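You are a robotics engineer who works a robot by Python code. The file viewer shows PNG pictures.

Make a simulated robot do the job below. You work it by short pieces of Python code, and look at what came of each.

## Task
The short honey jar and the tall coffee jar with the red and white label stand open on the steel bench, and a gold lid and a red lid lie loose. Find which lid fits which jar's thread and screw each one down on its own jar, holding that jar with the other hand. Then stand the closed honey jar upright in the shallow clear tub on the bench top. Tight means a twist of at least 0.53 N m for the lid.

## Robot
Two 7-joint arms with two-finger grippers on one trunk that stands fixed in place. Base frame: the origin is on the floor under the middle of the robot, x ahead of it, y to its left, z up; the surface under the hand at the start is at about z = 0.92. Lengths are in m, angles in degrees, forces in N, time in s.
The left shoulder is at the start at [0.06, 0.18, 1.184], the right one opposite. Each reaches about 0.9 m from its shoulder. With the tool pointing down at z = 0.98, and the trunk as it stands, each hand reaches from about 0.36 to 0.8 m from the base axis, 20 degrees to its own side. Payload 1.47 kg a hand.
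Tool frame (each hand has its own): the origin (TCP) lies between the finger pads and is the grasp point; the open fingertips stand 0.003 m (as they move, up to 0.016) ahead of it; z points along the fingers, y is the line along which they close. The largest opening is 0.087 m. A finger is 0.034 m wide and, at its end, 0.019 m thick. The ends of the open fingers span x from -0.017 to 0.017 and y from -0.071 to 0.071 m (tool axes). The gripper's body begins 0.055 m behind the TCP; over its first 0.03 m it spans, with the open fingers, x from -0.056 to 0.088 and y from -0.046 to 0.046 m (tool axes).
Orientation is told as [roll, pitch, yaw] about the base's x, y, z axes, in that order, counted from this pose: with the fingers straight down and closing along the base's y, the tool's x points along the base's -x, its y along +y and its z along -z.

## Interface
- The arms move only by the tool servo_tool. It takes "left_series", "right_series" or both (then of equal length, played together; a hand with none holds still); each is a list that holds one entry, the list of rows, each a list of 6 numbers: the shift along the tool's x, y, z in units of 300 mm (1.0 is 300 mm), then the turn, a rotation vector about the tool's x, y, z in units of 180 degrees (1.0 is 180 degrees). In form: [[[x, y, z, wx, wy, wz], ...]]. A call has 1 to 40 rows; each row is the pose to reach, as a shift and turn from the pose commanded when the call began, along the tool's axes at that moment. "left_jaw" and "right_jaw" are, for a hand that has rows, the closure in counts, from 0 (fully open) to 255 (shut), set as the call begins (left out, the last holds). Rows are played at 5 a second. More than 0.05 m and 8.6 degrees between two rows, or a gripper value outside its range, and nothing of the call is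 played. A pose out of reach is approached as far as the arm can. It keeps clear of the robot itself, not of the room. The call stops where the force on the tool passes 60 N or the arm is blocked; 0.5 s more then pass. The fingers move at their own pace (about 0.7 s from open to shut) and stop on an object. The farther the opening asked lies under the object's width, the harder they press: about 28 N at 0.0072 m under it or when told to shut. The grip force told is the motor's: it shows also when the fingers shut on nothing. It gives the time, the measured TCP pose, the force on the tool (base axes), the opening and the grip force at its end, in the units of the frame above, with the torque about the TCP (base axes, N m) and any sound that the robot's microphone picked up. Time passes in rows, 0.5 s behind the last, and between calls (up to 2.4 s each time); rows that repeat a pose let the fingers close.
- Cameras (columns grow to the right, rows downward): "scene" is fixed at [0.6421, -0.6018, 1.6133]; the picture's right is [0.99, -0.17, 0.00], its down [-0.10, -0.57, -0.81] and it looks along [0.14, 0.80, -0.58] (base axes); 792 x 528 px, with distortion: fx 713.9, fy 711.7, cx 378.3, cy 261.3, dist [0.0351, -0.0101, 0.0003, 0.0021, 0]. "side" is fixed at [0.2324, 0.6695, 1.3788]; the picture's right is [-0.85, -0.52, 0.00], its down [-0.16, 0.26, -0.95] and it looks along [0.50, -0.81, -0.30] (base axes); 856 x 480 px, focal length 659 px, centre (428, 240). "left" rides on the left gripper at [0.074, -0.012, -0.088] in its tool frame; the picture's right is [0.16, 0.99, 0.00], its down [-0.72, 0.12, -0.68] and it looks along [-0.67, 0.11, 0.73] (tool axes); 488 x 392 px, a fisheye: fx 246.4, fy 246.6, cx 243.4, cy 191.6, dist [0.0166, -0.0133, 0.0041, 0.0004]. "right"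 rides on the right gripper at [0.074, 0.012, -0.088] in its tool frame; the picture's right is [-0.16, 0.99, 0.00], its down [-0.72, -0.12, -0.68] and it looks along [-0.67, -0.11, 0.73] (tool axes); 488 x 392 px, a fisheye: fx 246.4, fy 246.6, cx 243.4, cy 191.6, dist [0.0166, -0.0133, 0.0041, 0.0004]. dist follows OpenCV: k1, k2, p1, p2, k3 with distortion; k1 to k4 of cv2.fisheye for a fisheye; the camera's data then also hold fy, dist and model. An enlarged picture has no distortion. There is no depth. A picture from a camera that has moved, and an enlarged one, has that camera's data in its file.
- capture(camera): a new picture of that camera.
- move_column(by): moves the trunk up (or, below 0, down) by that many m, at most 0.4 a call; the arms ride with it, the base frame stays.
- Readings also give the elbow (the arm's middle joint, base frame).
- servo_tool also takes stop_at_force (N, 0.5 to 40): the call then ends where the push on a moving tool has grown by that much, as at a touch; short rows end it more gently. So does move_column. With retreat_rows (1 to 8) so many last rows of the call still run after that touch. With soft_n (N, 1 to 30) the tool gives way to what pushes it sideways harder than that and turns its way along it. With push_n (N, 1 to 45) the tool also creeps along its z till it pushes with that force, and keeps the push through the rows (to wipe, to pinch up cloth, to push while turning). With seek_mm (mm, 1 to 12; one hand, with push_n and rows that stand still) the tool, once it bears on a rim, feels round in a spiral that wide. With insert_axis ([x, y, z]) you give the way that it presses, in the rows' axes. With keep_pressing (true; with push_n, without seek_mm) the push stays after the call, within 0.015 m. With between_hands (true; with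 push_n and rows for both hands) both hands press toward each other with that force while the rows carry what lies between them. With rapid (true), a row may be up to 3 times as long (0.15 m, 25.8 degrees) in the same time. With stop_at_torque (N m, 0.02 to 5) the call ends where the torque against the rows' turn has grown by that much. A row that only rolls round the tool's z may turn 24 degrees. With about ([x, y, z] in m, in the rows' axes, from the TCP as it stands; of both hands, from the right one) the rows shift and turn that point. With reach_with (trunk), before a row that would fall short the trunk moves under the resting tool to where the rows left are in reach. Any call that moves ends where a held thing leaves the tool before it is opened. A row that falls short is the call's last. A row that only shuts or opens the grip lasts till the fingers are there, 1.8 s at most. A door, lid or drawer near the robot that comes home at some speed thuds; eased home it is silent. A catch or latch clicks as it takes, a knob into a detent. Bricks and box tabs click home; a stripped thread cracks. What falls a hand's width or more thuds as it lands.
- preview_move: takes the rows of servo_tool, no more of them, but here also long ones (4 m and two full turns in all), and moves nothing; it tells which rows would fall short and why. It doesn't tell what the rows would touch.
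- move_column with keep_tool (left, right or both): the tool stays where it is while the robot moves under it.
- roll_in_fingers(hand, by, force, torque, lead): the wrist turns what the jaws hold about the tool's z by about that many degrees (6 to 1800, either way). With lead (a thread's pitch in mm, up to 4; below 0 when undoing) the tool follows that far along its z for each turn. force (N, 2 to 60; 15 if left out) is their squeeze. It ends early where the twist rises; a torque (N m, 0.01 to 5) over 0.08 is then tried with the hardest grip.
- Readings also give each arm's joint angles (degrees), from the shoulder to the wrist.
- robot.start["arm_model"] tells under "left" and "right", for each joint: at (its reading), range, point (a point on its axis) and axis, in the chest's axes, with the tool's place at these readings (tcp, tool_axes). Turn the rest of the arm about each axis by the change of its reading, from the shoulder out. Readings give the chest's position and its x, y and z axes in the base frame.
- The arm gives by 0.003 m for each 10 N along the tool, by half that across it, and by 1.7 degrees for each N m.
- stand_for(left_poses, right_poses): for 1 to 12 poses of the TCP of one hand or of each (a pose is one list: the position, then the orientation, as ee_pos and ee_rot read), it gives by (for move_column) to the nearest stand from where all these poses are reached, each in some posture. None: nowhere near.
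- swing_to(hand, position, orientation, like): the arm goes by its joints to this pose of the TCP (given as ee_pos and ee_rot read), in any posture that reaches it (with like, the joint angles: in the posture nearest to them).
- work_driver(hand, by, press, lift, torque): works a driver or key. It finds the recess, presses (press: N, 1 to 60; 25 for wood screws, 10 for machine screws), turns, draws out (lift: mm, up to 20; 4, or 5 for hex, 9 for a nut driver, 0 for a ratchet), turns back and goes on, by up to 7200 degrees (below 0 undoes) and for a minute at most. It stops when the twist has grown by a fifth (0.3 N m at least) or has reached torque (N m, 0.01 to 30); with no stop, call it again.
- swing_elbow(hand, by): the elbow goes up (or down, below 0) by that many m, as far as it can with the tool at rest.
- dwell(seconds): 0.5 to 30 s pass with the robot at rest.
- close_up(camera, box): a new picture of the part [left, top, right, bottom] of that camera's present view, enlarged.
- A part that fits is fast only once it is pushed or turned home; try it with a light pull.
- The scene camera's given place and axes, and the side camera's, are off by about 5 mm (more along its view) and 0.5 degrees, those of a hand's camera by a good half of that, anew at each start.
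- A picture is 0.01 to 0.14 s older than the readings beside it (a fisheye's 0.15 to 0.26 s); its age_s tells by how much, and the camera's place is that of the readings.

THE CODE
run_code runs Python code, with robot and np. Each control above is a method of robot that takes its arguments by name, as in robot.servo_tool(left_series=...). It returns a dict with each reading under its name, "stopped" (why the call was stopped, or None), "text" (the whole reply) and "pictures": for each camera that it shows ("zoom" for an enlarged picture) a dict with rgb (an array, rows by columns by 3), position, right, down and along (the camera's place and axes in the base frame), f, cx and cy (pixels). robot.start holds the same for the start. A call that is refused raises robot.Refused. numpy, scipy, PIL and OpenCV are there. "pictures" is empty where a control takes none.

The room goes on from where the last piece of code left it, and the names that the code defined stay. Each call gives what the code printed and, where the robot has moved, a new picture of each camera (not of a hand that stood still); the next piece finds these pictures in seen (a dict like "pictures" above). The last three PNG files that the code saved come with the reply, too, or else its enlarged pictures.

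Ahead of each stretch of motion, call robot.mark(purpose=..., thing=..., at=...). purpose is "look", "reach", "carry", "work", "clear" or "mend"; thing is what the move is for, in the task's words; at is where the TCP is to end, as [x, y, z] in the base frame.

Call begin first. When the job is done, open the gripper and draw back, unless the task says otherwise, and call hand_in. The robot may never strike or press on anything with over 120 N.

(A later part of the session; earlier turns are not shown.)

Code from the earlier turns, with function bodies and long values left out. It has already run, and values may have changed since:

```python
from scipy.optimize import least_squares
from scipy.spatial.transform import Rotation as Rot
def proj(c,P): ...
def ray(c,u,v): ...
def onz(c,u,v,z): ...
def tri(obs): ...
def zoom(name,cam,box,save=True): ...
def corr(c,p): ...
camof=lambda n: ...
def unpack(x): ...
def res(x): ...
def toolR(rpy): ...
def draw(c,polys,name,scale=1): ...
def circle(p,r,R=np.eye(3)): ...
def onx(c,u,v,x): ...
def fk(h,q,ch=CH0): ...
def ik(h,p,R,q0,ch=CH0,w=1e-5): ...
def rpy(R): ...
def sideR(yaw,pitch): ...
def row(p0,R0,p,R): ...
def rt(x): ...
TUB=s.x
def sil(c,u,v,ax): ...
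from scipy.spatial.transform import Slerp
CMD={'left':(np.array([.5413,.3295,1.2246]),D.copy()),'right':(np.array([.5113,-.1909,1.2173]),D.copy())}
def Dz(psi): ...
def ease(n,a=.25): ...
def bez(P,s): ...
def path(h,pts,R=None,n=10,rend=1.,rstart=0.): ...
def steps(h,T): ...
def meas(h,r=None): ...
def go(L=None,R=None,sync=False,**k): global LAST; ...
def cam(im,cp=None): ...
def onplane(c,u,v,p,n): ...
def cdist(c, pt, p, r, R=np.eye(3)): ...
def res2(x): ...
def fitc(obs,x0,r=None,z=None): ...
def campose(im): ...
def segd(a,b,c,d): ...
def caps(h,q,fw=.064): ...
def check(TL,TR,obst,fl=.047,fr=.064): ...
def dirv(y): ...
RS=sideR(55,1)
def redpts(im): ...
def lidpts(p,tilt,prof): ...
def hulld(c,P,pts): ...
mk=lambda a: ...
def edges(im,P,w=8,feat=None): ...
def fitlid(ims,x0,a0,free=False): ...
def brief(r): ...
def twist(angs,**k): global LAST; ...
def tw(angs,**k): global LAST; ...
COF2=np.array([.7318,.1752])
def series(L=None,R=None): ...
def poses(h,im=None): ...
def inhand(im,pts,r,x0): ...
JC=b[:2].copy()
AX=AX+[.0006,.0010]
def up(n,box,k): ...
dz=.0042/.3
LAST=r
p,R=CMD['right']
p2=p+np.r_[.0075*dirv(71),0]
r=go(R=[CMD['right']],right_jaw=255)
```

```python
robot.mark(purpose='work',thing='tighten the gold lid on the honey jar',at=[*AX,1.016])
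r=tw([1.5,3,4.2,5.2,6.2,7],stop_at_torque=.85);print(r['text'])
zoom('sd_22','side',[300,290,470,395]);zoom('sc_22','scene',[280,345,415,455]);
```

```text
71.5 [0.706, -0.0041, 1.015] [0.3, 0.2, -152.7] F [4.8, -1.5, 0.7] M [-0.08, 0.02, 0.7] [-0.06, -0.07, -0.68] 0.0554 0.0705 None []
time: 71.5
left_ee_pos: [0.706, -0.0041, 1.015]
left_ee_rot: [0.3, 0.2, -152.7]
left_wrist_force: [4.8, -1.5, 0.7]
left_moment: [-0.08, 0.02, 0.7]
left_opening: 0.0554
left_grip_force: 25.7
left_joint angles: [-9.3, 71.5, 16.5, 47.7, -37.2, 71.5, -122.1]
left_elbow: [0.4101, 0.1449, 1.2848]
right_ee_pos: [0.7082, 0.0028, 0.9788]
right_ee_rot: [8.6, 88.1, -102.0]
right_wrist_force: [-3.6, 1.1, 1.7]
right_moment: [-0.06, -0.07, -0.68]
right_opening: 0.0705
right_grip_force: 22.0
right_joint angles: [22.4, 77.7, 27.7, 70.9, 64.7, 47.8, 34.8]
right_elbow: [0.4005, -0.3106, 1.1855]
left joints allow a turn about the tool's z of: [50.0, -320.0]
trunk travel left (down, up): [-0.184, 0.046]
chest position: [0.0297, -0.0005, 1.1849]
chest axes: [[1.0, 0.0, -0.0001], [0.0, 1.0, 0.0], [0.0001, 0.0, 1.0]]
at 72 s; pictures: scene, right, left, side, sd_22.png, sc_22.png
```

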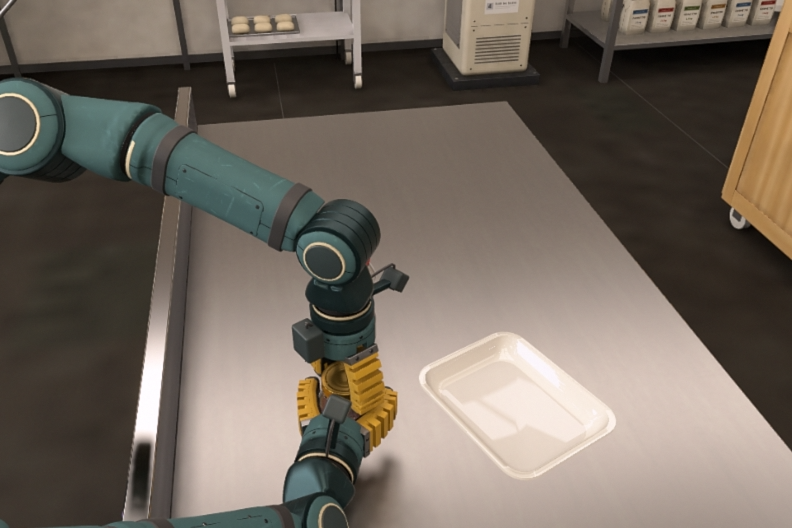

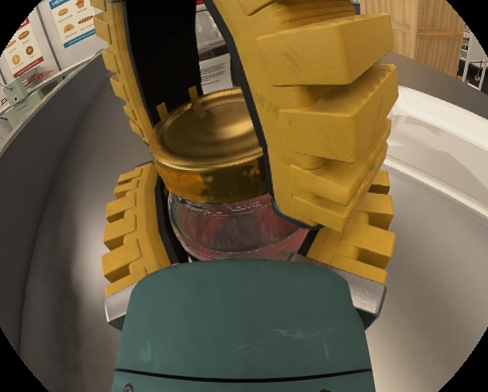

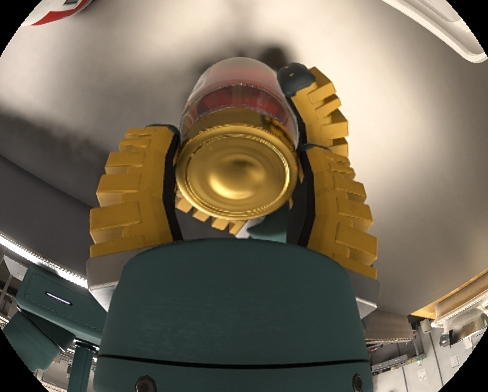

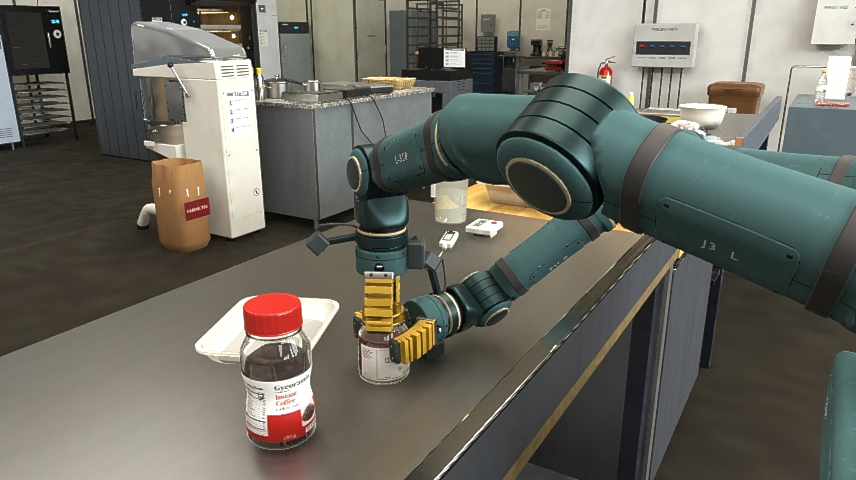

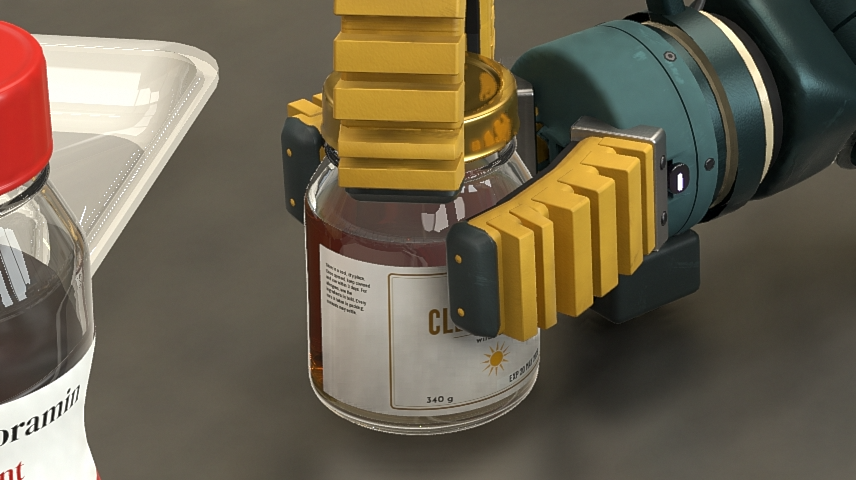

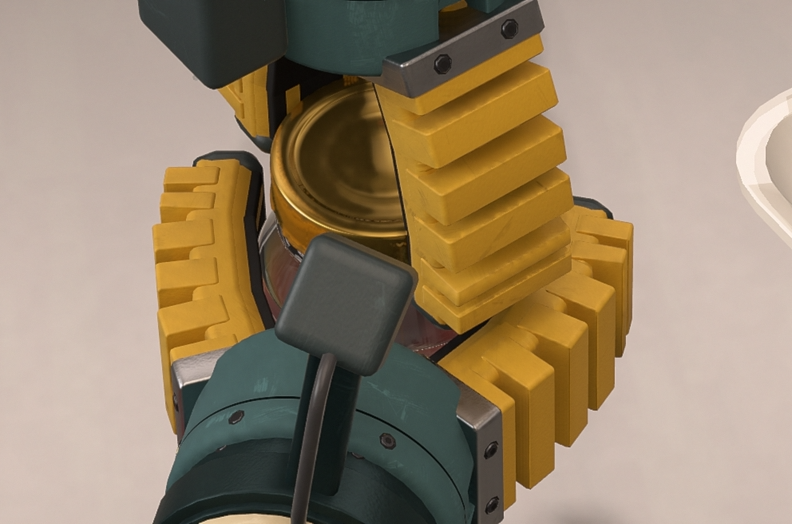

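```python
def rt(x,tp=tp):
    r=[]
    for im,pts in tp.items():
        c=cam(im)
        for p in pts:
            P=onz(c,*p,x[2])[:2]-x[:2];ca,sa=np.cos(x[3]),np.sin(x[3])
            q=np.abs([ca*P[0]+sa*P[1],-sa*P[0]+ca*P[1]])-x[4:6]+x[6]
            r.append(np.linalg.norm(np.maximum(q,0))+min(max(q),0)-x[6])
    return r
s=least_squares(rt,TUB);TUB=s.x;print(TUB,np.degrees(TUB[3]),np.round(s.fun,4))
def rrect(a,b,r,z):
    P=[]
    for k,(sx,sy) in enumerate([(1,1),(-1,1),(-1,-1),(1,-1)]):
        t=np.linspace(0,np.pi/2,10)+k*np.pi/2;P+=list(np.stack([sx*(a-r)+r*np.cos(t),sy*(b-r)+r*np.sin(t)],1))
    P=np.array(P+P[:1]);ca,sa=np.cos(TUB[3]),np.sin(TUB[3]);P=P@np.array([[ca,sa],[-sa,ca]])+TUB[:2]
    return np.c_[P,np.full(len(P),z)]
zoom('sc_t2','scene',[410,325,625,485],False)
pol=[(rrect(*TUB[4:7],TUB[2]),'red'),(rrect(.064,.084,.015,.9205),'blue')]
draw(cam('sc_t2'),pol,'t1',2);draw(cam('sd_tub'),pol,'t2');draw(cam('r_11'),pol,'t3',2)
print(fitc({'sd_22':[(415,435),(350,420),(490,417),(310,375),(540,365)]},[*JC,.9205,.0333],z=.9205))
c=cam('sd_3');p,R=np.array([.6942,.1218,1.035]),RS
print([R.T@(onplane(c,*q,p-.016*R[:,1],R[:,1])-p) for q in [(757,425),(762,461),(843,432),(845,395)]])
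c=cam('sd_9all');p,R=np.array([.728,.170,1.012]),RS
print([R.T@(onplane(c,*q,p-.016*R[:,1],R[:,1])-p) for q in [(572,270),(578,310),(658,292)]],R.T@(onplane(c,563,280,p,R[:,1])-p))
```

```text
[ 0.9159 -0.0032  0.947   0.4177  0.0866  0.1066  0.0349] 23.93223779731598 [-0.0012 -0.0003  0.     -0.0005  0.0002 -0.0005 -0.0008 -0.0008  0.0005  0.     -0.0012 -0.0008  0.0007  0.0001 -0.0005 -0.      0.0002  0.0008
  0.0002  0.0011  0.0002 -0.0004  0.0016  0.0017 -0.0004]
(array([ 0.7086, -0.0065,  0.9205,  0.0354]), np.float64(0.0009095290251875975))
[array([-0.0389, -0.016 , -0.0649]), array([-0.0546, -0.016 , -0.0663]), array([-0.0501, -0.016 , -0.1001]), array([-0.0344, -0.016 , -0.1014])]
[array([-0.0356, -0.016 , -0.0632]), array([-0.055 , -0.016 , -0.0647]), array([-0.0556, -0.016 , -0.1002])] [-0.0488 -0.     -0.0632]
at 72 s; pictures: t1.png, t2.png, t3.png
```

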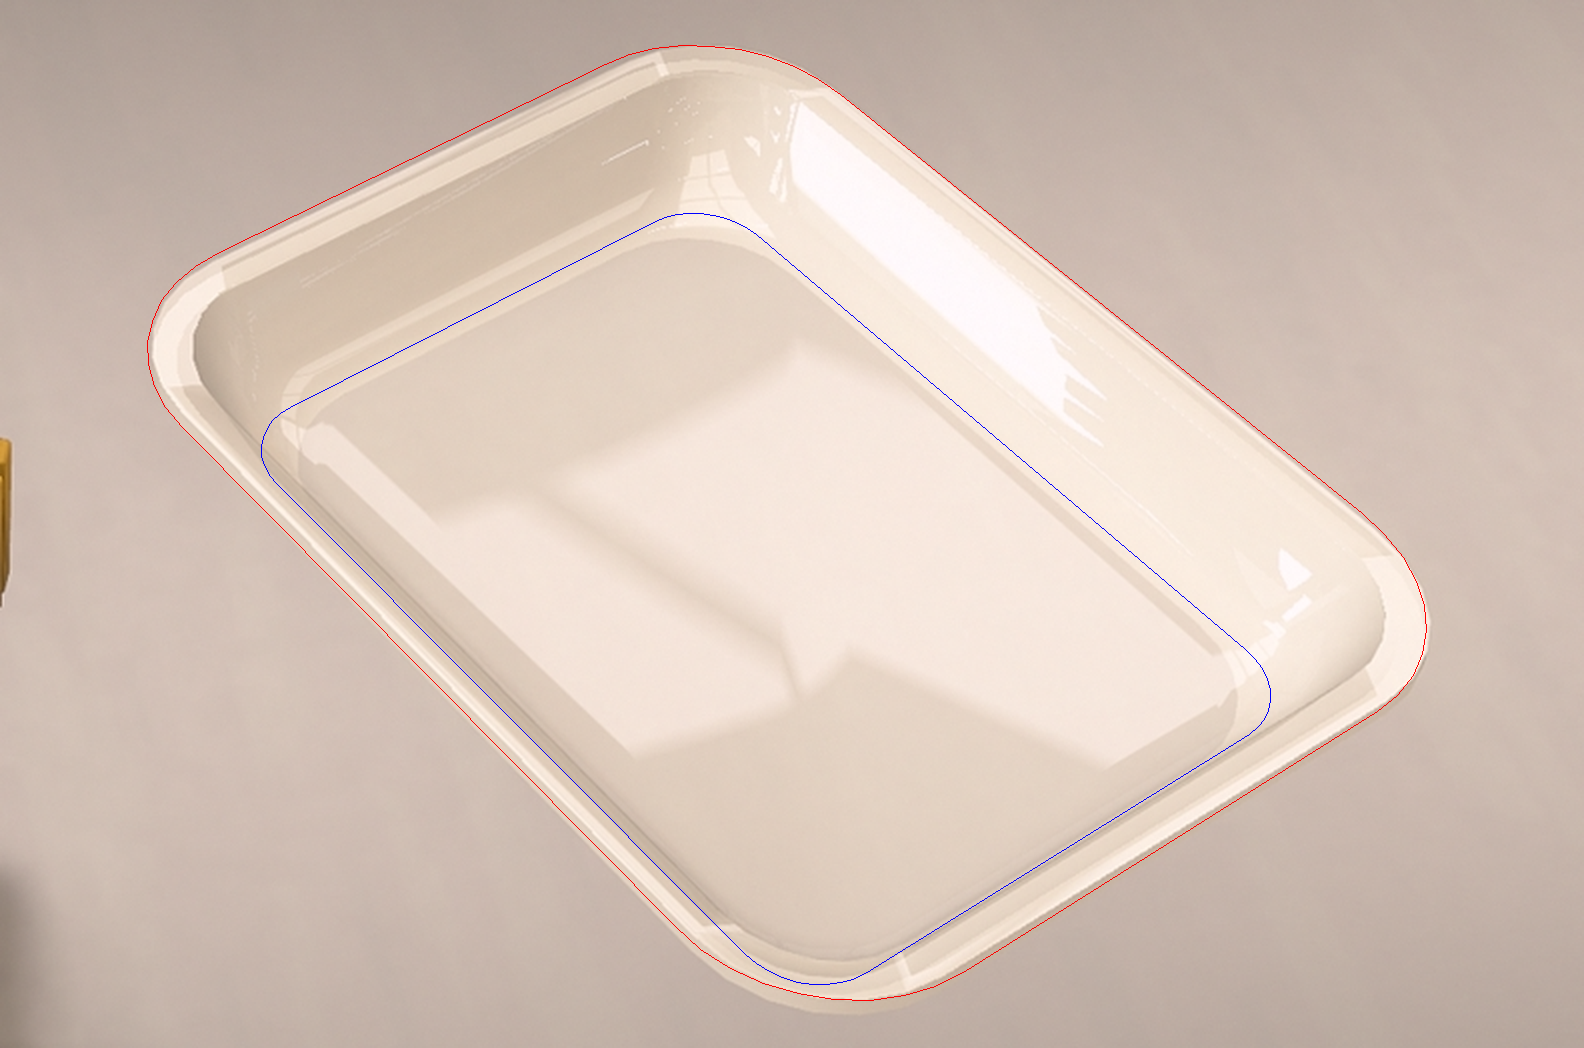

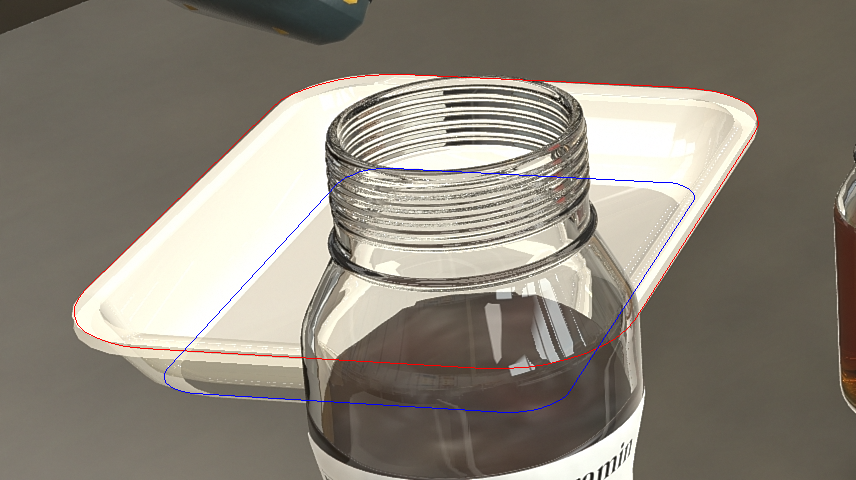

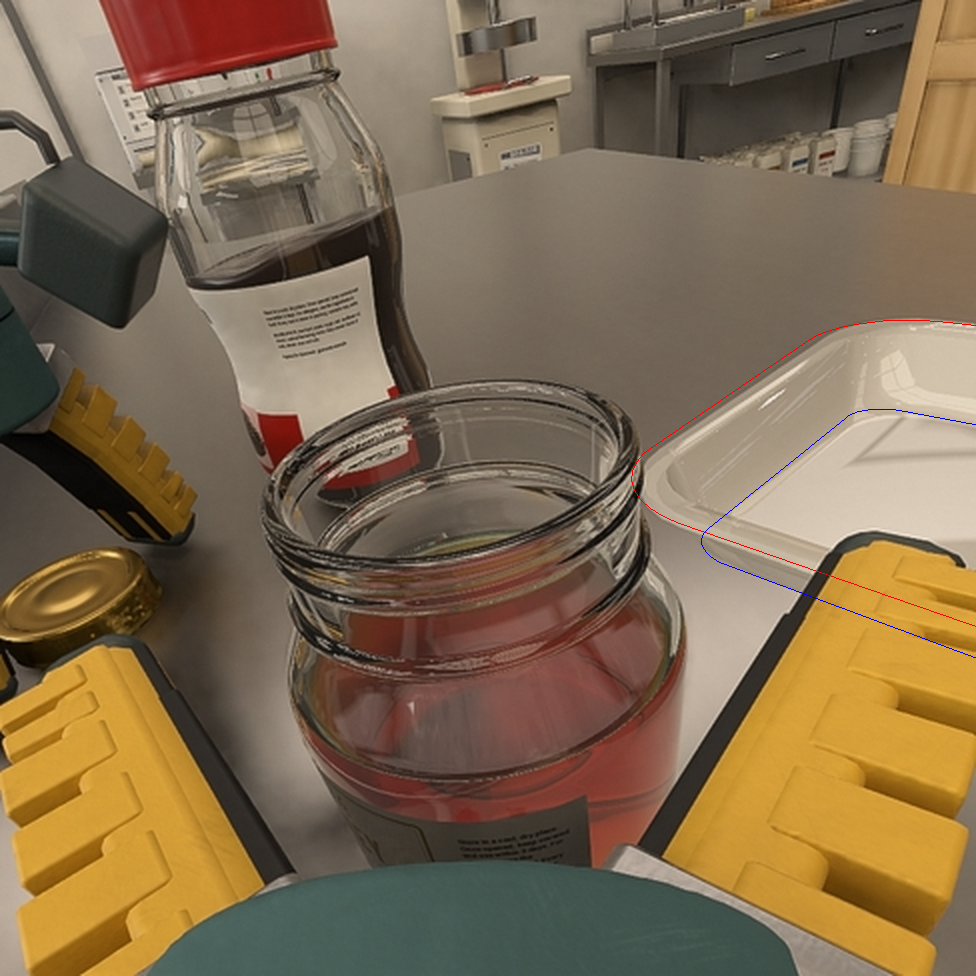

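```python
u=dirv(np.degrees(TUB[3]));v=np.array([-u[1],u[0]])
def railc(q):
    A=caps('right',q,.048);t=np.linspace(0,1,40)[:,None]
    return min((np.hypot(np.maximum(0,abs(P[:,0]-.485)-.011),np.maximum(0,P[:,2]-1.02))).min()-a[2] for a in A for P in [a[0]+(a[1]-a[0])*t])
JN=np.array([.706,-.004]);q0=np.array(LAST['right_joint angles'])
for a_,b_ in[(-.014,.028),(-.014,.01)]:
  G=TUB[:2]+a_*u+b_*v
  for pit in(2,10,18):
    for yw in(20,26,32,38):
        R0=sideR(71,pit);R1=sideR(yw,pit);pa=np.r_[JN+.004*dirv(71),1.016];pb=np.r_[G+.004*dirv(yw),1.018]
        s=ease(20);P=bez([pa,pa+[0,0,.09],pb+[0,0,.09],pb],s);Rs=Slerp([0,1],Rot.from_matrix([R0,R1]))(np.clip(s/.8,0,1)).as_matrix()
        q=q0.copy();E=0
        for p,R in zip(P,Rs): q,e=ik('right',p,R,q);E=max(E,e)
        pv=robot.preview_move(**series(R=list(zip(P,Rs))))['text']
        print(G,pit,yw,q.round(),round(E,4),round(railc(q),3),pv[:110])
```

```text
[0.8917 0.0167] 2 20 [  3.  91.  30.  37. 143.  24. -18.] 0.0 0.044 right hand would fall short: row 11, 12, 13, 14, 15, 16, 17, 18, 19, 20 (row 11: the arm would meet the other 
[0.8917 0.0167] 2 26 [  5.  93.  35.  34. 117.  20.   1.] 0.0 0.038 right hand would fall short: row 11, 12, 13, 14, 15, 16, 17, 18, 19, 20 (row 11: the arm would meet the other 
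[0.8917 0.0167] 2 32 [ 4. 94. 32. 27. 90. 22. 30.] 0.0 0.034 right hand would fall short: row 12, 13, 14, 15, 16, 17, 18, 19, 20 (row 12: the arm would meet the other arm;
[0.8917 0.0167] 2 38 [ 1. 99. 22. 12. 74. 30. 57.] 0.0026 0.016 right hand would fall short: row 14, 15, 16, 20 (row 14: the arm would meet the other arm; short by 0.004 m an
[0.8917 0.0167] 10 20 [ -2.  86.  13.  39. 155.  18. -11.] 0.0 0.074 right hand would fall short: row 11, 12, 13, 14, 15, 16, 17, 18, 19, 20 (row 11: the arm would meet the other 
[0.8917 0.0167] 10 26 [  3.  88.  28.  36. 123.  13.   4.] 0.0 0.064 right hand would fall short: row 11, 12, 13, 14, 15, 16, 17, 18, 19, 20 (row 11: the arm would meet the other 
[0.8917 0.0167] 10 32 [ 2. 90. 22. 31. 88. 17. 42.] 0.0 0.06 right hand would fall short: row 13, 14, 15, 16, 17, 18, 19, 20 (row 13: the arm would meet the other arm; sho
[0.8917 0.0167] 10 38 [-1. 95. 13. 15. 67. 27. 71.] 0.0 0.039 every row is in reach
[0.8917 0.0167] 18 20 [ -8.  84.   0.  38. 152.   9.   5.] 0.0 0.095 right hand would fall short: row 4, 5, 6, 7, 8, 9, 10, 11, 12, 13, 14, 15, 16, 17, 18, 19, 20 (row 4: the arm 
[0.8917 0.0167] 18 26 [  4.  88.  36.  35. 111.   0.   8.] 0.0 0.076 right hand would fall short: row 4, 5, 6, 7, 8, 9, 10, 11, 12, 13, 14, 15, 16, 17, 18, 19, 20 (row 4: the arm 
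[0.8917 0.0167] 18 32 [-3. 87.  9. 29. 71. 15. 72.] 0.0 0.081 right hand would fall short: row 4, 5, 6, 7, 8, 9, 10, 11, 12, 13, 14, 15, 16, 17, 18, 19, 20 (row 4: the arm 
[0.8917 0.0167] 18 38 [-4. 95. -1. 12. 60. 28. 92.] 0.0007 0.051 right hand would fall short: row 4, 5, 6, 7, 8, 9, 10, 11, 12, 13, 14, 15, 16, 17, 18, 19, 20 (row 4: the arm 
[0.899  0.0003] 2 20 [  4.  92.  31.  34. 136.  22. -13.] 0.0 0.041 right hand would fall short: row 11, 12, 13, 14, 15, 16, 17, 18, 19, 20 (row 11: the arm would meet the other 
[0.899  0.0003] 2 26 [  5.  93.  34.  30. 108.  20.  12.] 0.0 0.035 right hand would fall short: row 12, 13, 14, 15, 16, 17, 18, 19, 20 (row 12: the arm would meet the other arm;
[0.899  0.0003] 2 32 [ 2. 97. 27. 18. 82. 25. 44.] 0.0 0.024 right hand would fall short: row 15 (row 15: the arm would meet the other arm; short by 0.014 m and 2.0 degree
[0.899  0.0003] 2 38 [ 1. 98. 16. 12. 79. 31. 58.] 0.0074 0.017 right hand would fall short: row 18, 19, 20 (row 18: the arm is stretched; short by 0.008 m and 0.0 degrees; t
[0.899  0.0003] 10 20 [ -0.  87.  18.  36. 147.  16.  -9.] 0.0 0.069 right hand would fall short: row 11, 12, 13, 14, 15, 16, 17, 18, 19, 20 (row 11: the arm would meet the other 
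[0.899  0.0003] 10 26 [  4.  90.  29.  33. 107.  12.  17.] 0.0 0.059 right hand would fall short: row 13, 14, 15, 16, 17, 18, 19, 20 (row 13: the arm would meet the other arm; sho
[0.899  0.0003] 10 32 [ 1. 91. 19. 25. 79. 19. 55.] 0.0 0.053 every row is in reach
[0.899  0.0003] 10 38 [-0. 96.  9. 12. 69. 29. 74.] 0.0047 0.034 right hand would fall short: row 19 (row 19: the arm is stretched; short by 0.008 m and 0.0 degrees; the last 
[0.899  0.0003] 18 20 [ -4.  85.   7.  35. 143.   7.   7.] 0.0 0.089 right hand would fall short: row 5, 6, 7, 8, 9, 10, 11, 12, 13, 14, 15, 16, 17, 18, 19, 20 (row 5: the arm wou
[0.899  0.0003] 18 26 [-3. 86.  7. 31. 88. 10. 59.] 0.0 0.084 right hand would fall short: row 5, 6, 7, 8, 9, 10, 11, 12, 13, 14, 15, 16, 17, 18, 19, 20 (row 5: the arm wou
[0.899  0.0003] 18 32 [-3. 90.  3. 22. 67. 19. 83.] 0.0 0.07 right hand would fall short: row 5, 6, 7, 8, 9, 10, 11, 12, 13, 14, 15, 16, 17, 18, 19, 20 (row 5: the arm wou
[0.899  0.0003] 18 38 [-3. 94. -4. 12. 63. 29. 91.] 0.0055 0.051 right hand would fall short: row 5, 6, 7, 8, 9, 10, 11, 12, 13, 14, 15, 16, 17, 18, 19, 20 (row 5: the arm wou
at 72 s; pictures: scene, side
```

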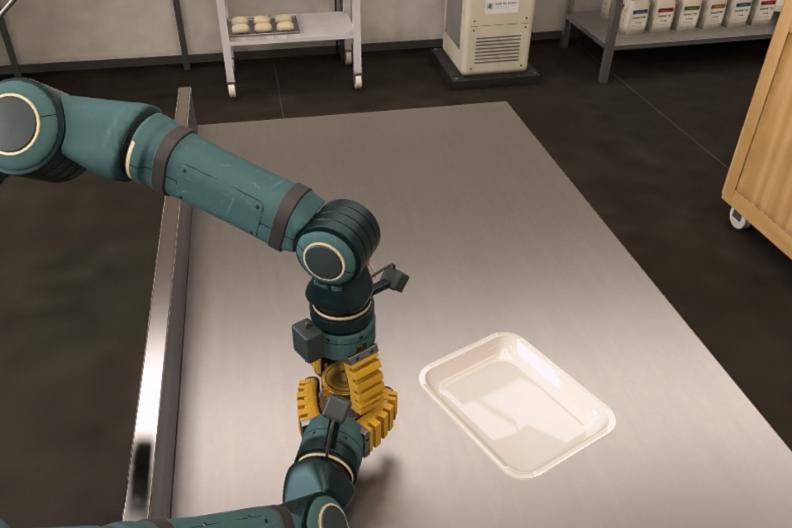

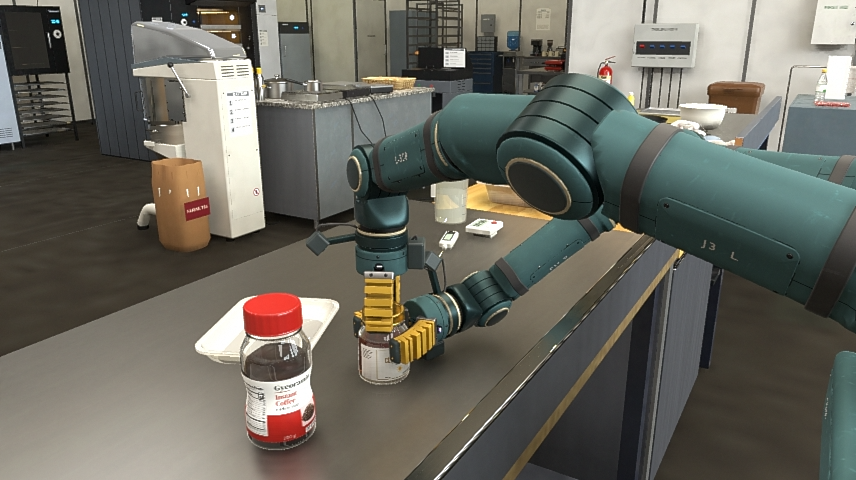

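```python
CMD['left']=(np.array([.7052,-.0052,1.0155]),Dz(-154));p0=CMD['left'][0]
TL=[CMD['left']]*3+path('left',[p0+[0,0,.09],p0+[.0,.015,.17],(.66,.10,1.21),(.57,.25,1.22)],n=15)
check(TL,None,[(COF2,1.088,.04)],fl=.047,fr=.048);print(steps('left',TL),robot.preview_move(**series(TL))['text'])
robot.mark(purpose='clear',thing='gold lid',at=[.57,.25,1.22])
r=go(TL,left_jaw=66)
zoom('sd_23','side',[300,290,470,395]);zoom('sc_23','scene',[280,345,415,455]);zoom('r_23','right',[110,60,380,270]);
```

```text
0 arms 1 L [ 86. 169.] R [115.  20.] [ -10.   72.   17.   47.  -37.   72. -124.] 0.0 0
1 arms 1 L [ 86. 169.] R [115.  20.] [ -10.   72.   17.   47.  -37.   72. -124.] 0.0 0
2 arms 1 L [ 86. 169.] R [115.  20.] [ -10.   72.   17.   47.  -37.   72. -124.] 0.0 0
3 arms 8 L [ 86. 169.] R [115.  20.] [ -10.   72.   17.   46.  -37.   73. -124.] 0.0 0
4 arms 19 L [ 86. 170.] R [115.  20.] [ -10.   70.   17.   46.  -37.   75. -124.] 0.0 0
5 arms 21 L [ 83. 176.] R [115.  20.] [ -11.   68.   18.   45.  -36.   78. -124.] 0.0 0
6 arms 35 L [ 83. 185.] R [115.  20.] [ -11.   66.   18.   45.  -36.   80. -125.] 0.0 0
7 arms 60 L [ 86. 195.] R [115.  20.] [ -11.   62.   18.   46.  -35.   82. -126.] 0.0 0
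8 arms 87 L [ 90. 203.] R [115.  20.] [  -9.   58.   19.   50.  -35.   83. -126.] 0.0 0
9 arms 114 L [ 95. 208.] R [115.  20.] [  -7.   53.   19.   55.  -34.   83. -127.] 0.0 0
10 arms 141 L [103. 208.] R [115.  20.] [  -5.   48.   19.   61.  -34.   82. -127.] 0.0 0
11 arms 168 L [114. 207.] R [115.  20.] [  -2.   43.   20.   66.  -33.   80. -129.] 0.0 0
12 arms 196 L [120. 204.] R [115.  20.] [   1.   39.   20.   72.  -32.   79. -130.] 0.0 0
13 arms 223 L [123. 200.] R [115.  20.] [   4.   35.   20.   76.  -32.   78. -132.] 0.0 0
14 arms 246 L [131. 197.] R [115.  20.] [   7.   31.   20.   80.  -31.   76. -135.] 0.0 0
15 arms 263 L [141. 194.] R [115.  20.] [  10.   28.   20.   83.  -30.   75. -137.] 0.0 0
16 arms 276 L [150. 192.] R [115.  20.] [  12.   26.   20.   85.  -29.   75. -139.] 0.0 0
17 arms 281 L [154. 192.] R [115.  20.] [  12.   25.   19.   86.  -29.   75. -140.] 0.0 0
(np.float64(0.03340179110988781), np.float64(0.0)) every row is in reach
cmd left [0.57 0.25 1.22] [   0.    0. -154.]
time: 76.0
left_ee_pos: [0.5708, 0.2501, 1.2182]
left_ee_rot: [0.4, 0.2, -154.2]
left_wrist_force: [-0.9, 0.6, 0.2]
left_moment: [0.0, 0.0, -0.02]
left_opening: 0.066
left_grip_force: 3.8
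left_joint angles: [12.6, 24.9, 19.3, 86.4, -29.1, 73.8, -139.9]
left_elbow: [0.2424, 0.315, 1.4695]
right_ee_pos: [0.7084, 0.0027, 0.9787]
right_ee_rot: [0.2, 88.2, -109.3]
right_wrist_force: [0.2, -0.3, 1.2]
right_moment: [0.0, 0.11, 0.02]
right_opening: 0.0705
right_grip_force: 21.7
right_joint angles: [21.9, 77.9, 27.0, 69.8, 63.6, 49.1, 36.4]
right_elbow: [0.4043, -0.3056, 1.1819]
left joints allow a turn about the tool's z of: [40.0, -360.0]
trunk travel left (down, up): [-0.184, 0.046]
chest position: [0.0297, -0.0006, 1.1849]
chest axes: [[1.0, 0.0001, -0.0001], [-0.0001, 1.0, 0.0001], [0.0001, -0.0001, 1.0]]
at 76 s; pictures: scene, right, left, side, sd_23.png, sc_23.png, r_23.png
```

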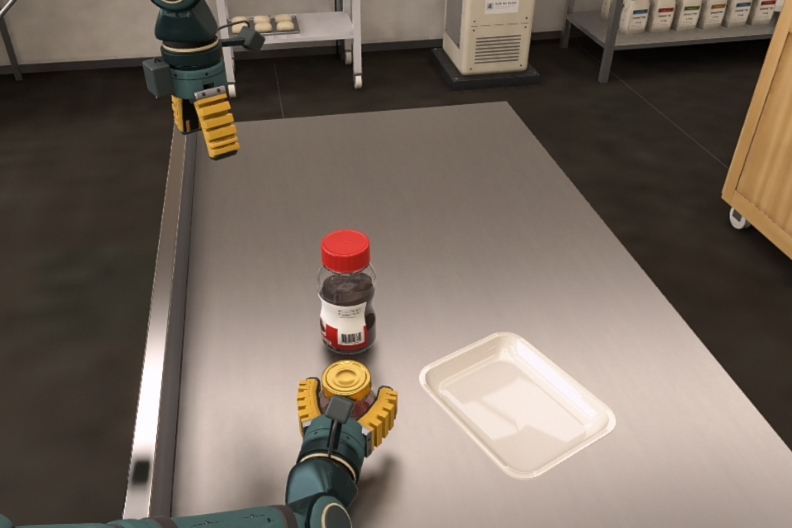

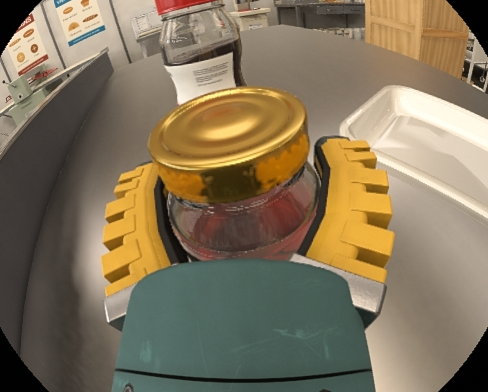

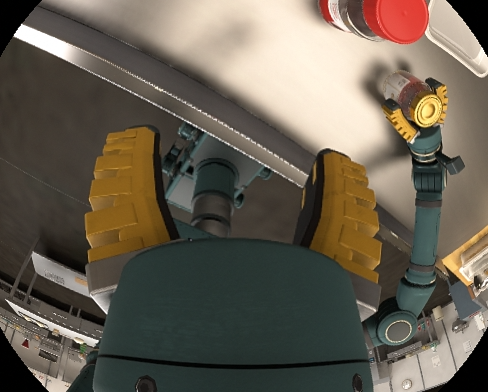

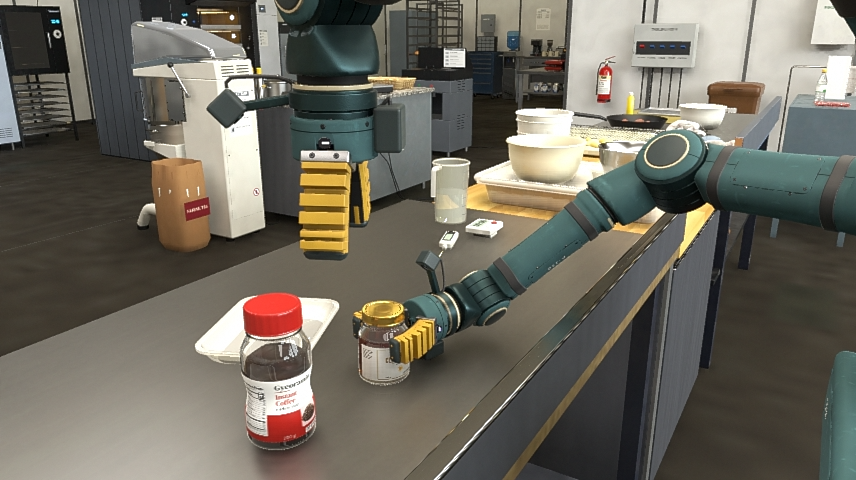

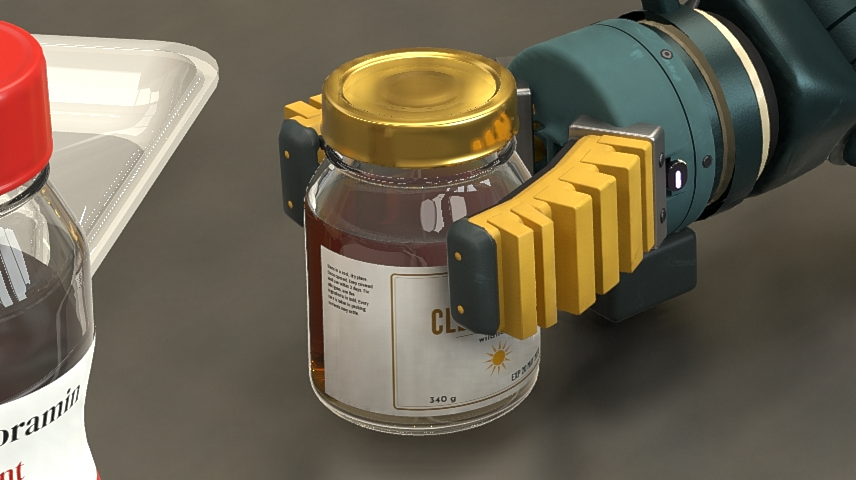

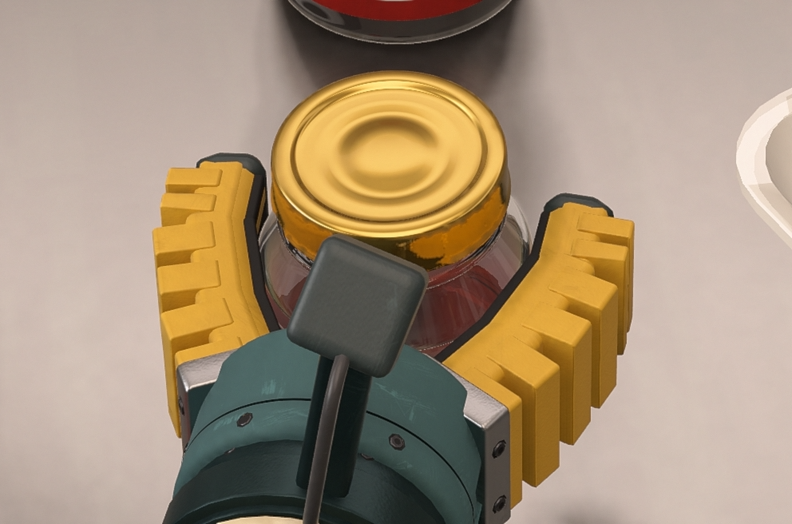

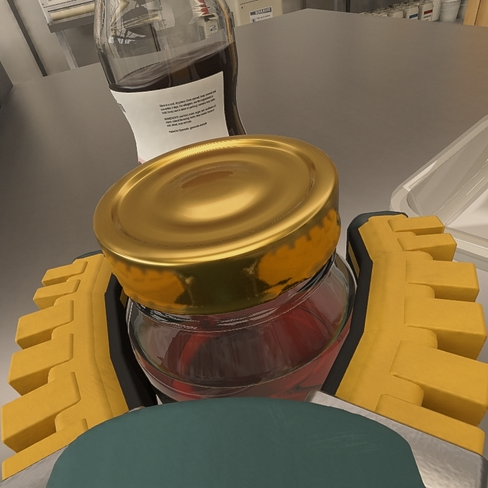

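```python
x,e=fitc({'sd_23':[(322,92),(517,84),(420,47),(420,127)],'sc_23':[(390,70),(271,160),(507,152),(390,241)]},[*JC,1.017,.0288]);print(x,e)
xb,e=fitc({'sd_23':[(420,435),(350,419),(495,414)]},[*JC,.9205,.0333],z=.9205,r=.0335);print(xb)
JN=x[:2].copy();PR=poses('right')
off=PR[0]-CMD['right'][0];print('off',off)
CMD['right']=(np.array([.7085,.0016,.9785]),CMD['right'][1])
R6=sideR(71,6);pa=np.r_[JN+.004*dirv(71),1.0145]
G=TUB[:2]-.012*u+.024*v;YT=26;R7=sideR(YT,6);pb=np.r_[G+.004*dirv(YT),1.0165]
TR=[CMD['right']]*3+path('right',[pa],R6,n=6)
s=ease(20);P=bez([pa,pa+[0,0,.09],pb+[0,0,.09],pb],s);Rs=Slerp([0,1],Rot.from_matrix([R6,R7]))(np.clip(s/.8,0,1)).as_matrix()
pv=robot.preview_move(**series(R=TR+list(zip(P,Rs))))['text'];print(pa,G,pv)
assert 'every row' in pv and np.linalg.norm(pa[:2]-CMD['right'][0][:2])<.005
robot.mark(purpose='reach',thing='closed honey jar',at=list(pa))
go([CMD['left']]*len(TR),TR,right_jaw=15,left_jaw=0)
r=go(R=[CMD['right']],right_jaw=255)
zoom('sd_24','side',[300,275,500,387]);zoom('sc_24','scene',[280,335,415,445]);zoom('r_24','right',[110,60,380,290]);
```

```text
[ 0.7062 -0.0039  1.0179  0.0289] 0.00031710709400893026
[ 0.7082 -0.0044  0.9205  0.0333]
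right [0.7084 0.0027 0.9787] [70.4999  1.8     0.0063]
right [0.7084 0.0016 0.9777] [70.4366  1.9281  0.0034]
off [-0.0001  0.0018 -0.0008]
[ 0.7075 -0.0001  1.0145] [0.8952 0.0139] every row is in reach
cmd left [0.57 0.25 1.22] [   0.    0. -154.]
cmd right [ 0.7075 -0.0001  1.0145] [   0.   84. -109.]
time: 78.7
left_ee_pos: [0.5706, 0.2501, 1.2182]
left_ee_rot: [0.4, 0.2, -154.2]
left_wrist_force: [-0.4, -0.5, -0.6]
left_moment: [0.01, -0.02, 0.02]
left_opening: 0.0871
left_grip_force: 0.1
left_joint angles: [12.6, 24.9, 19.3, 86.4, -29.1, 73.8, -139.9]
left_elbow: [0.2416, 0.3134, 1.4727]
right_ee_pos: [0.7061, 0.0005, 1.0171]
right_ee_rot: [2.8, 84.3, -107.0]
right_wrist_force: [-0.4, -0.3, 0.2]
right_moment: [-0.04, -0.01, 0.0]
right_opening: 0.0825
right_grip_force: 1.1
right_joint angles: [20.6, 71.2, 26.5, 75.0, 63.9, 45.1, 39.2]
right_elbow: [0.3991, -0.3143, 1.2281]
left joints allow a turn about the tool's z of: [40.0, -360.0]
right joints allow a turn about the tool's z of: [130.0, -280.0]
trunk travel left (down, up): [-0.184, 0.046]
chest position: [0.0294, -0.0006, 1.1849]
chest axes: [[1.0, 0.0, 0.0002], [0.0, 1.0, 0.0001], [-0.0002, -0.0001, 1.0]]
cmd right [ 0.7075 -0.0001  1.0145] [   0.   84. -109.]
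time: 79.9
left_ee_pos: [0.5708, 0.2501, 1.2181]
left_ee_rot: [0.4, 0.2, -154.2]
left_wrist_force: [0.2, -1.6, -0.1]
left_mean force: [0.06, -0.15, -0.09]
left_moment: [0.0, 0.01, 0.0]
left_opening: 0.0871
left_grip_force: 0.1
left_joint angles: [12.6, 24.9, 19.3, 86.4, -29.1, 73.8, -139.9]
left_elbow: [0.2416, 0.3134, 1.4727]
right_ee_pos: [0.7072, 0.001, 1.0152]
right_ee_rot: [1.2, 84.3, -108.6]
right_wrist_force: [0.3, -0.1, 0.0]
right_mean force: [0.11, 0.11, -0.03]
right_moment: [-0.03, -0.03, -0.01]
right_opening: 0.0598
right_grip_force: 25.1
right_joint angles: [20.5, 71.3, 26.5, 74.8, 63.9, 45.2, 39.4]
right_elbow: [0.396, -0.3111, 1.2272]
right joints allow a turn about the tool's z of: [130.0, -280.0]
trunk travel left (down, up): [-0.184, 0.046]
chest position: [0.0296, -0.0005, 1.1849]
chest axes: [[1.0, 0.0, 0.0], [0.0, 1.0, 0.0], [0.0, 0.0, 1.0]]
at 80 s; pictures: scene, right, left, side, sd_24.png, sc_24.png, r_24.png
```

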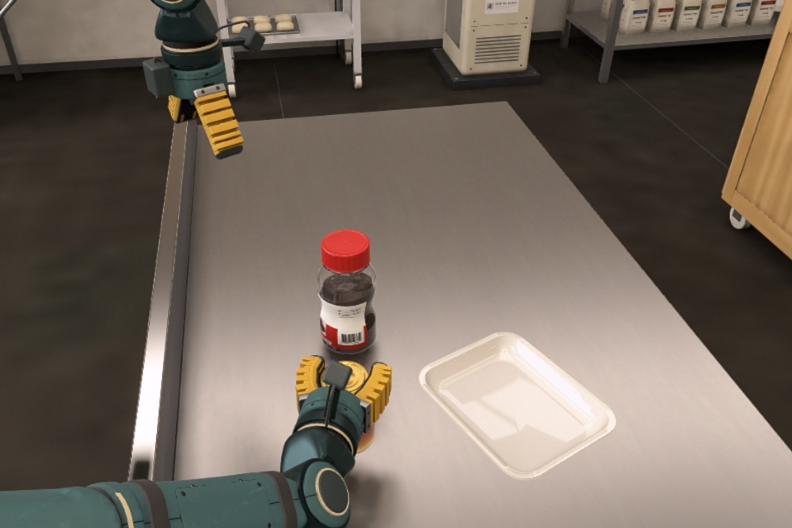

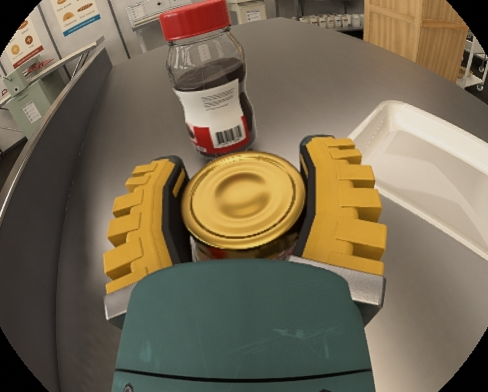

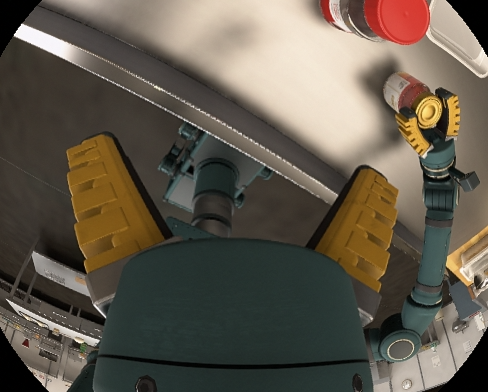

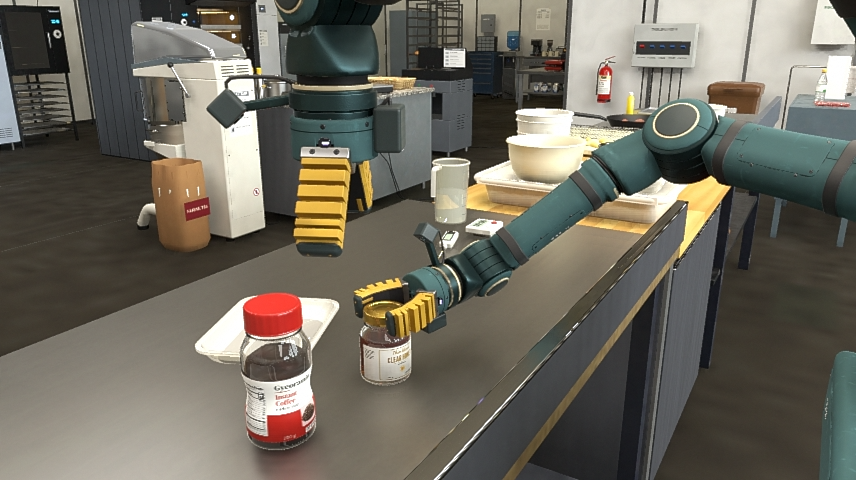

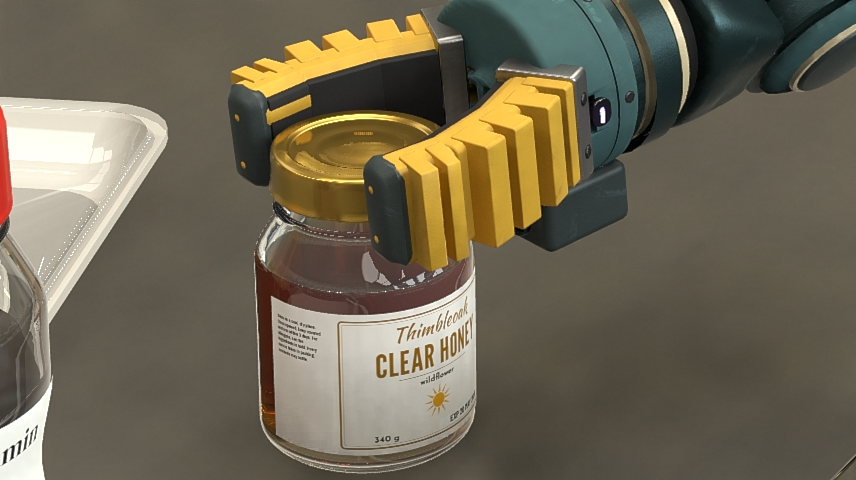

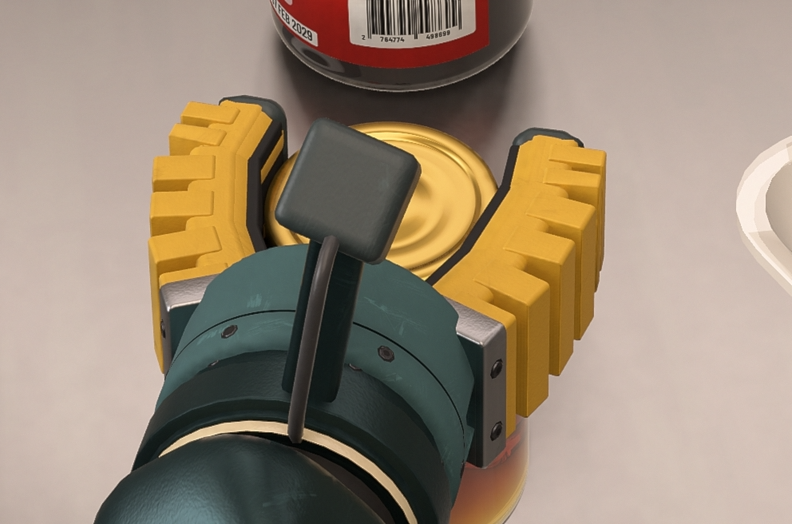

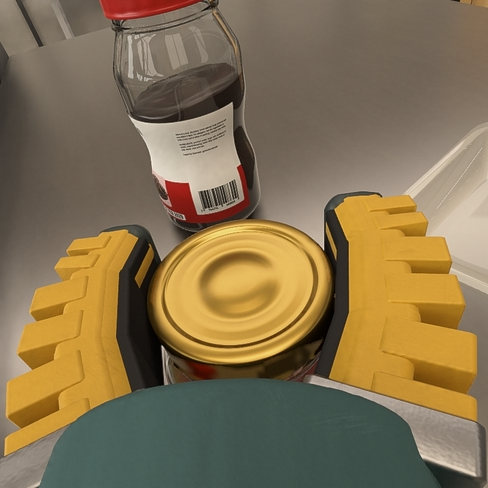

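```python
def sdtub(P):
    P=P[:2]-TUB[:2];q=np.abs([P@u,P@v])-TUB[4:6]+TUB[6];return np.linalg.norm(np.maximum(q,0))+min(max(q),0)-TUB[6]
TR=path('right',[pa+[0,0,.085],pb+[-.005,0,.105],pb+[0,0,.016]],R7,n=19,rend=.8)
cl=[p[2]-pa[2]+.9185-TUB[2] for p,_ in TR if -.052<sdtub(p)<.04];print(np.round(cl,3),steps('right',TR))
pv=robot.preview_move(**series(R=TR+[(pb-[0,0,.006],R7)]))['text'];print(pv)
check(None,TR,[(COF2,1.088,.04)],fl=.064,fr=.046)
assert min(cl)>.015 and 'every row' in pv
robot.mark(purpose='carry',thing='closed honey jar to the tub',at=list(pb))
r=go(R=TR)
zoom('sc_25','scene',[410,300,650,485]);zoom('sd_25','side',[180,240,400,375]);zoom('r_25','right',[80,60,410,300]);
```

```text
[0.041 0.044 0.046 0.046 0.045 0.041] (np.float64(0.016570317882114396), np.float64(3.6178559161109463))
every row is in reach
0 arms 242 L [146. 187.] R [119.  60.] [20. 71. 26. 75. 64. 45. 40.] 0 0.0
1 arms 236 L [146. 187.] R [117.  63.] [21. 70. 27. 77. 65. 43. 39.] 0 0.0
2 arms 227 L [146. 187.] R [113.  69.] [22. 68. 29. 79. 68. 40. 37.] 0 0.0
3 arms 218 L [146. 187.] R [107.  76.] [22. 68. 31. 80. 72. 36. 34.] 0 0.0
4 arms 213 L [146. 187.] R [100.  83.] [22. 67. 34. 80. 76. 32. 31.] 0 0.0
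5 arms 210 L [146. 187.] R [93. 91.] [23. 68. 36. 80. 80. 28. 28.] 0 0.0
6 arms 211 L [146. 187.] R [87. 96.] [22. 68. 38. 79. 85. 24. 23.] 0 0.0
7 arms 214 L [146. 187.] R [ 84. 101.] [22. 70. 40. 77. 92. 21. 17.] 0 0.0
8 arms 220 L [146. 187.] R [ 82. 105.] [ 21.  71.  41.  74. 100.  19.  10.] 0 0.0
9 arms 229 L [146. 187.] R [ 83. 109.] [ 18.  71.  39.  72. 110.  19.   3.] 0 0.0
10 arms 239 L [146. 187.] R [ 87. 113.] [ 15.  72.  36.  68. 119.  20.  -3.] 0 0.0
11 arms 245 L [146. 187.] R [ 92. 115.] [ 12.  73.  33.  64. 127.  20.  -7.] 0 0.0
12 arms 249 L [146. 187.] R [100. 115.] [  8.  74.  29.  60. 135.  21. -11.] 0 0.0
13 arms 245 L [146. 187.] R [108. 111.] [  5.  77.  26.  55. 142.  21. -14.] 0 0.0
14 arms 249 L [146. 187.] R [116.  99.] [  5.  81.  28.  48. 138.  19. -11.] 0 0.0
15 arms 254 L [146. 187.] R [122.  84.] [  5.  84.  30.  42. 130.  17.  -6.] 0 0.0
16 arms 258 L [146. 187.] R [124.  72.] [  4.  87.  31.  38. 124.  16.  -1.] 0 0.0
17 arms 261 L [146. 187.] R [125.  64.] [  4.  89.  32.  36. 121.  16.   2.] 0 0.0
18 arms 262 L [146. 187.] R [126.  62.] [  4.  89.  32.  36. 120.  16.   2.] 0 0.0
cmd right [0.8988 0.0156 1.0325] [   0.   84. -154.]
time: 84.1
left_ee_pos: [0.5712, 0.2501, 1.218]
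left_ee_rot: [0.4, 0.2, -154.2]
left_wrist_force: [0.1, -0.8, 0.3]
left_moment: [0.02, 0.01, 0.01]
left_opening: 0.0871
left_grip_force: 0.0
left_joint angles: [12.6, 24.9, 19.3, 86.4, -29.1, 73.8, -139.9]
left_elbow: [0.2416, 0.3134, 1.4727]
right_ee_pos: [0.8981, 0.0123, 1.0337]
right_ee_rot: [-1.8, 84.3, -156.1]
right_wrist_force: [0.3, -0.5, -5.3]
right_moment: [0.01, -0.05, -0.02]
right_opening: 0.0598
right_grip_force: 24.6
right_joint angles: [6.0, 89.4, 36.8, 37.3, 121.6, 15.0, -4.5]
right_elbow: [0.4261, -0.1838, 1.1555]
right joints allow a turn about the tool's z of: [260.0, -220.0]
trunk travel left (down, up): [-0.184, 0.046]
chest position: [0.03, -0.0006, 1.1849]
chest axes: [[1.0, 0.0, -0.0004], [0.0, 1.0, 0.0001], [0.0004, -0.0001, 1.0]]
at 84 s; pictures: scene, right, side, sc_25.png, sd_25.png, r_25.png
```

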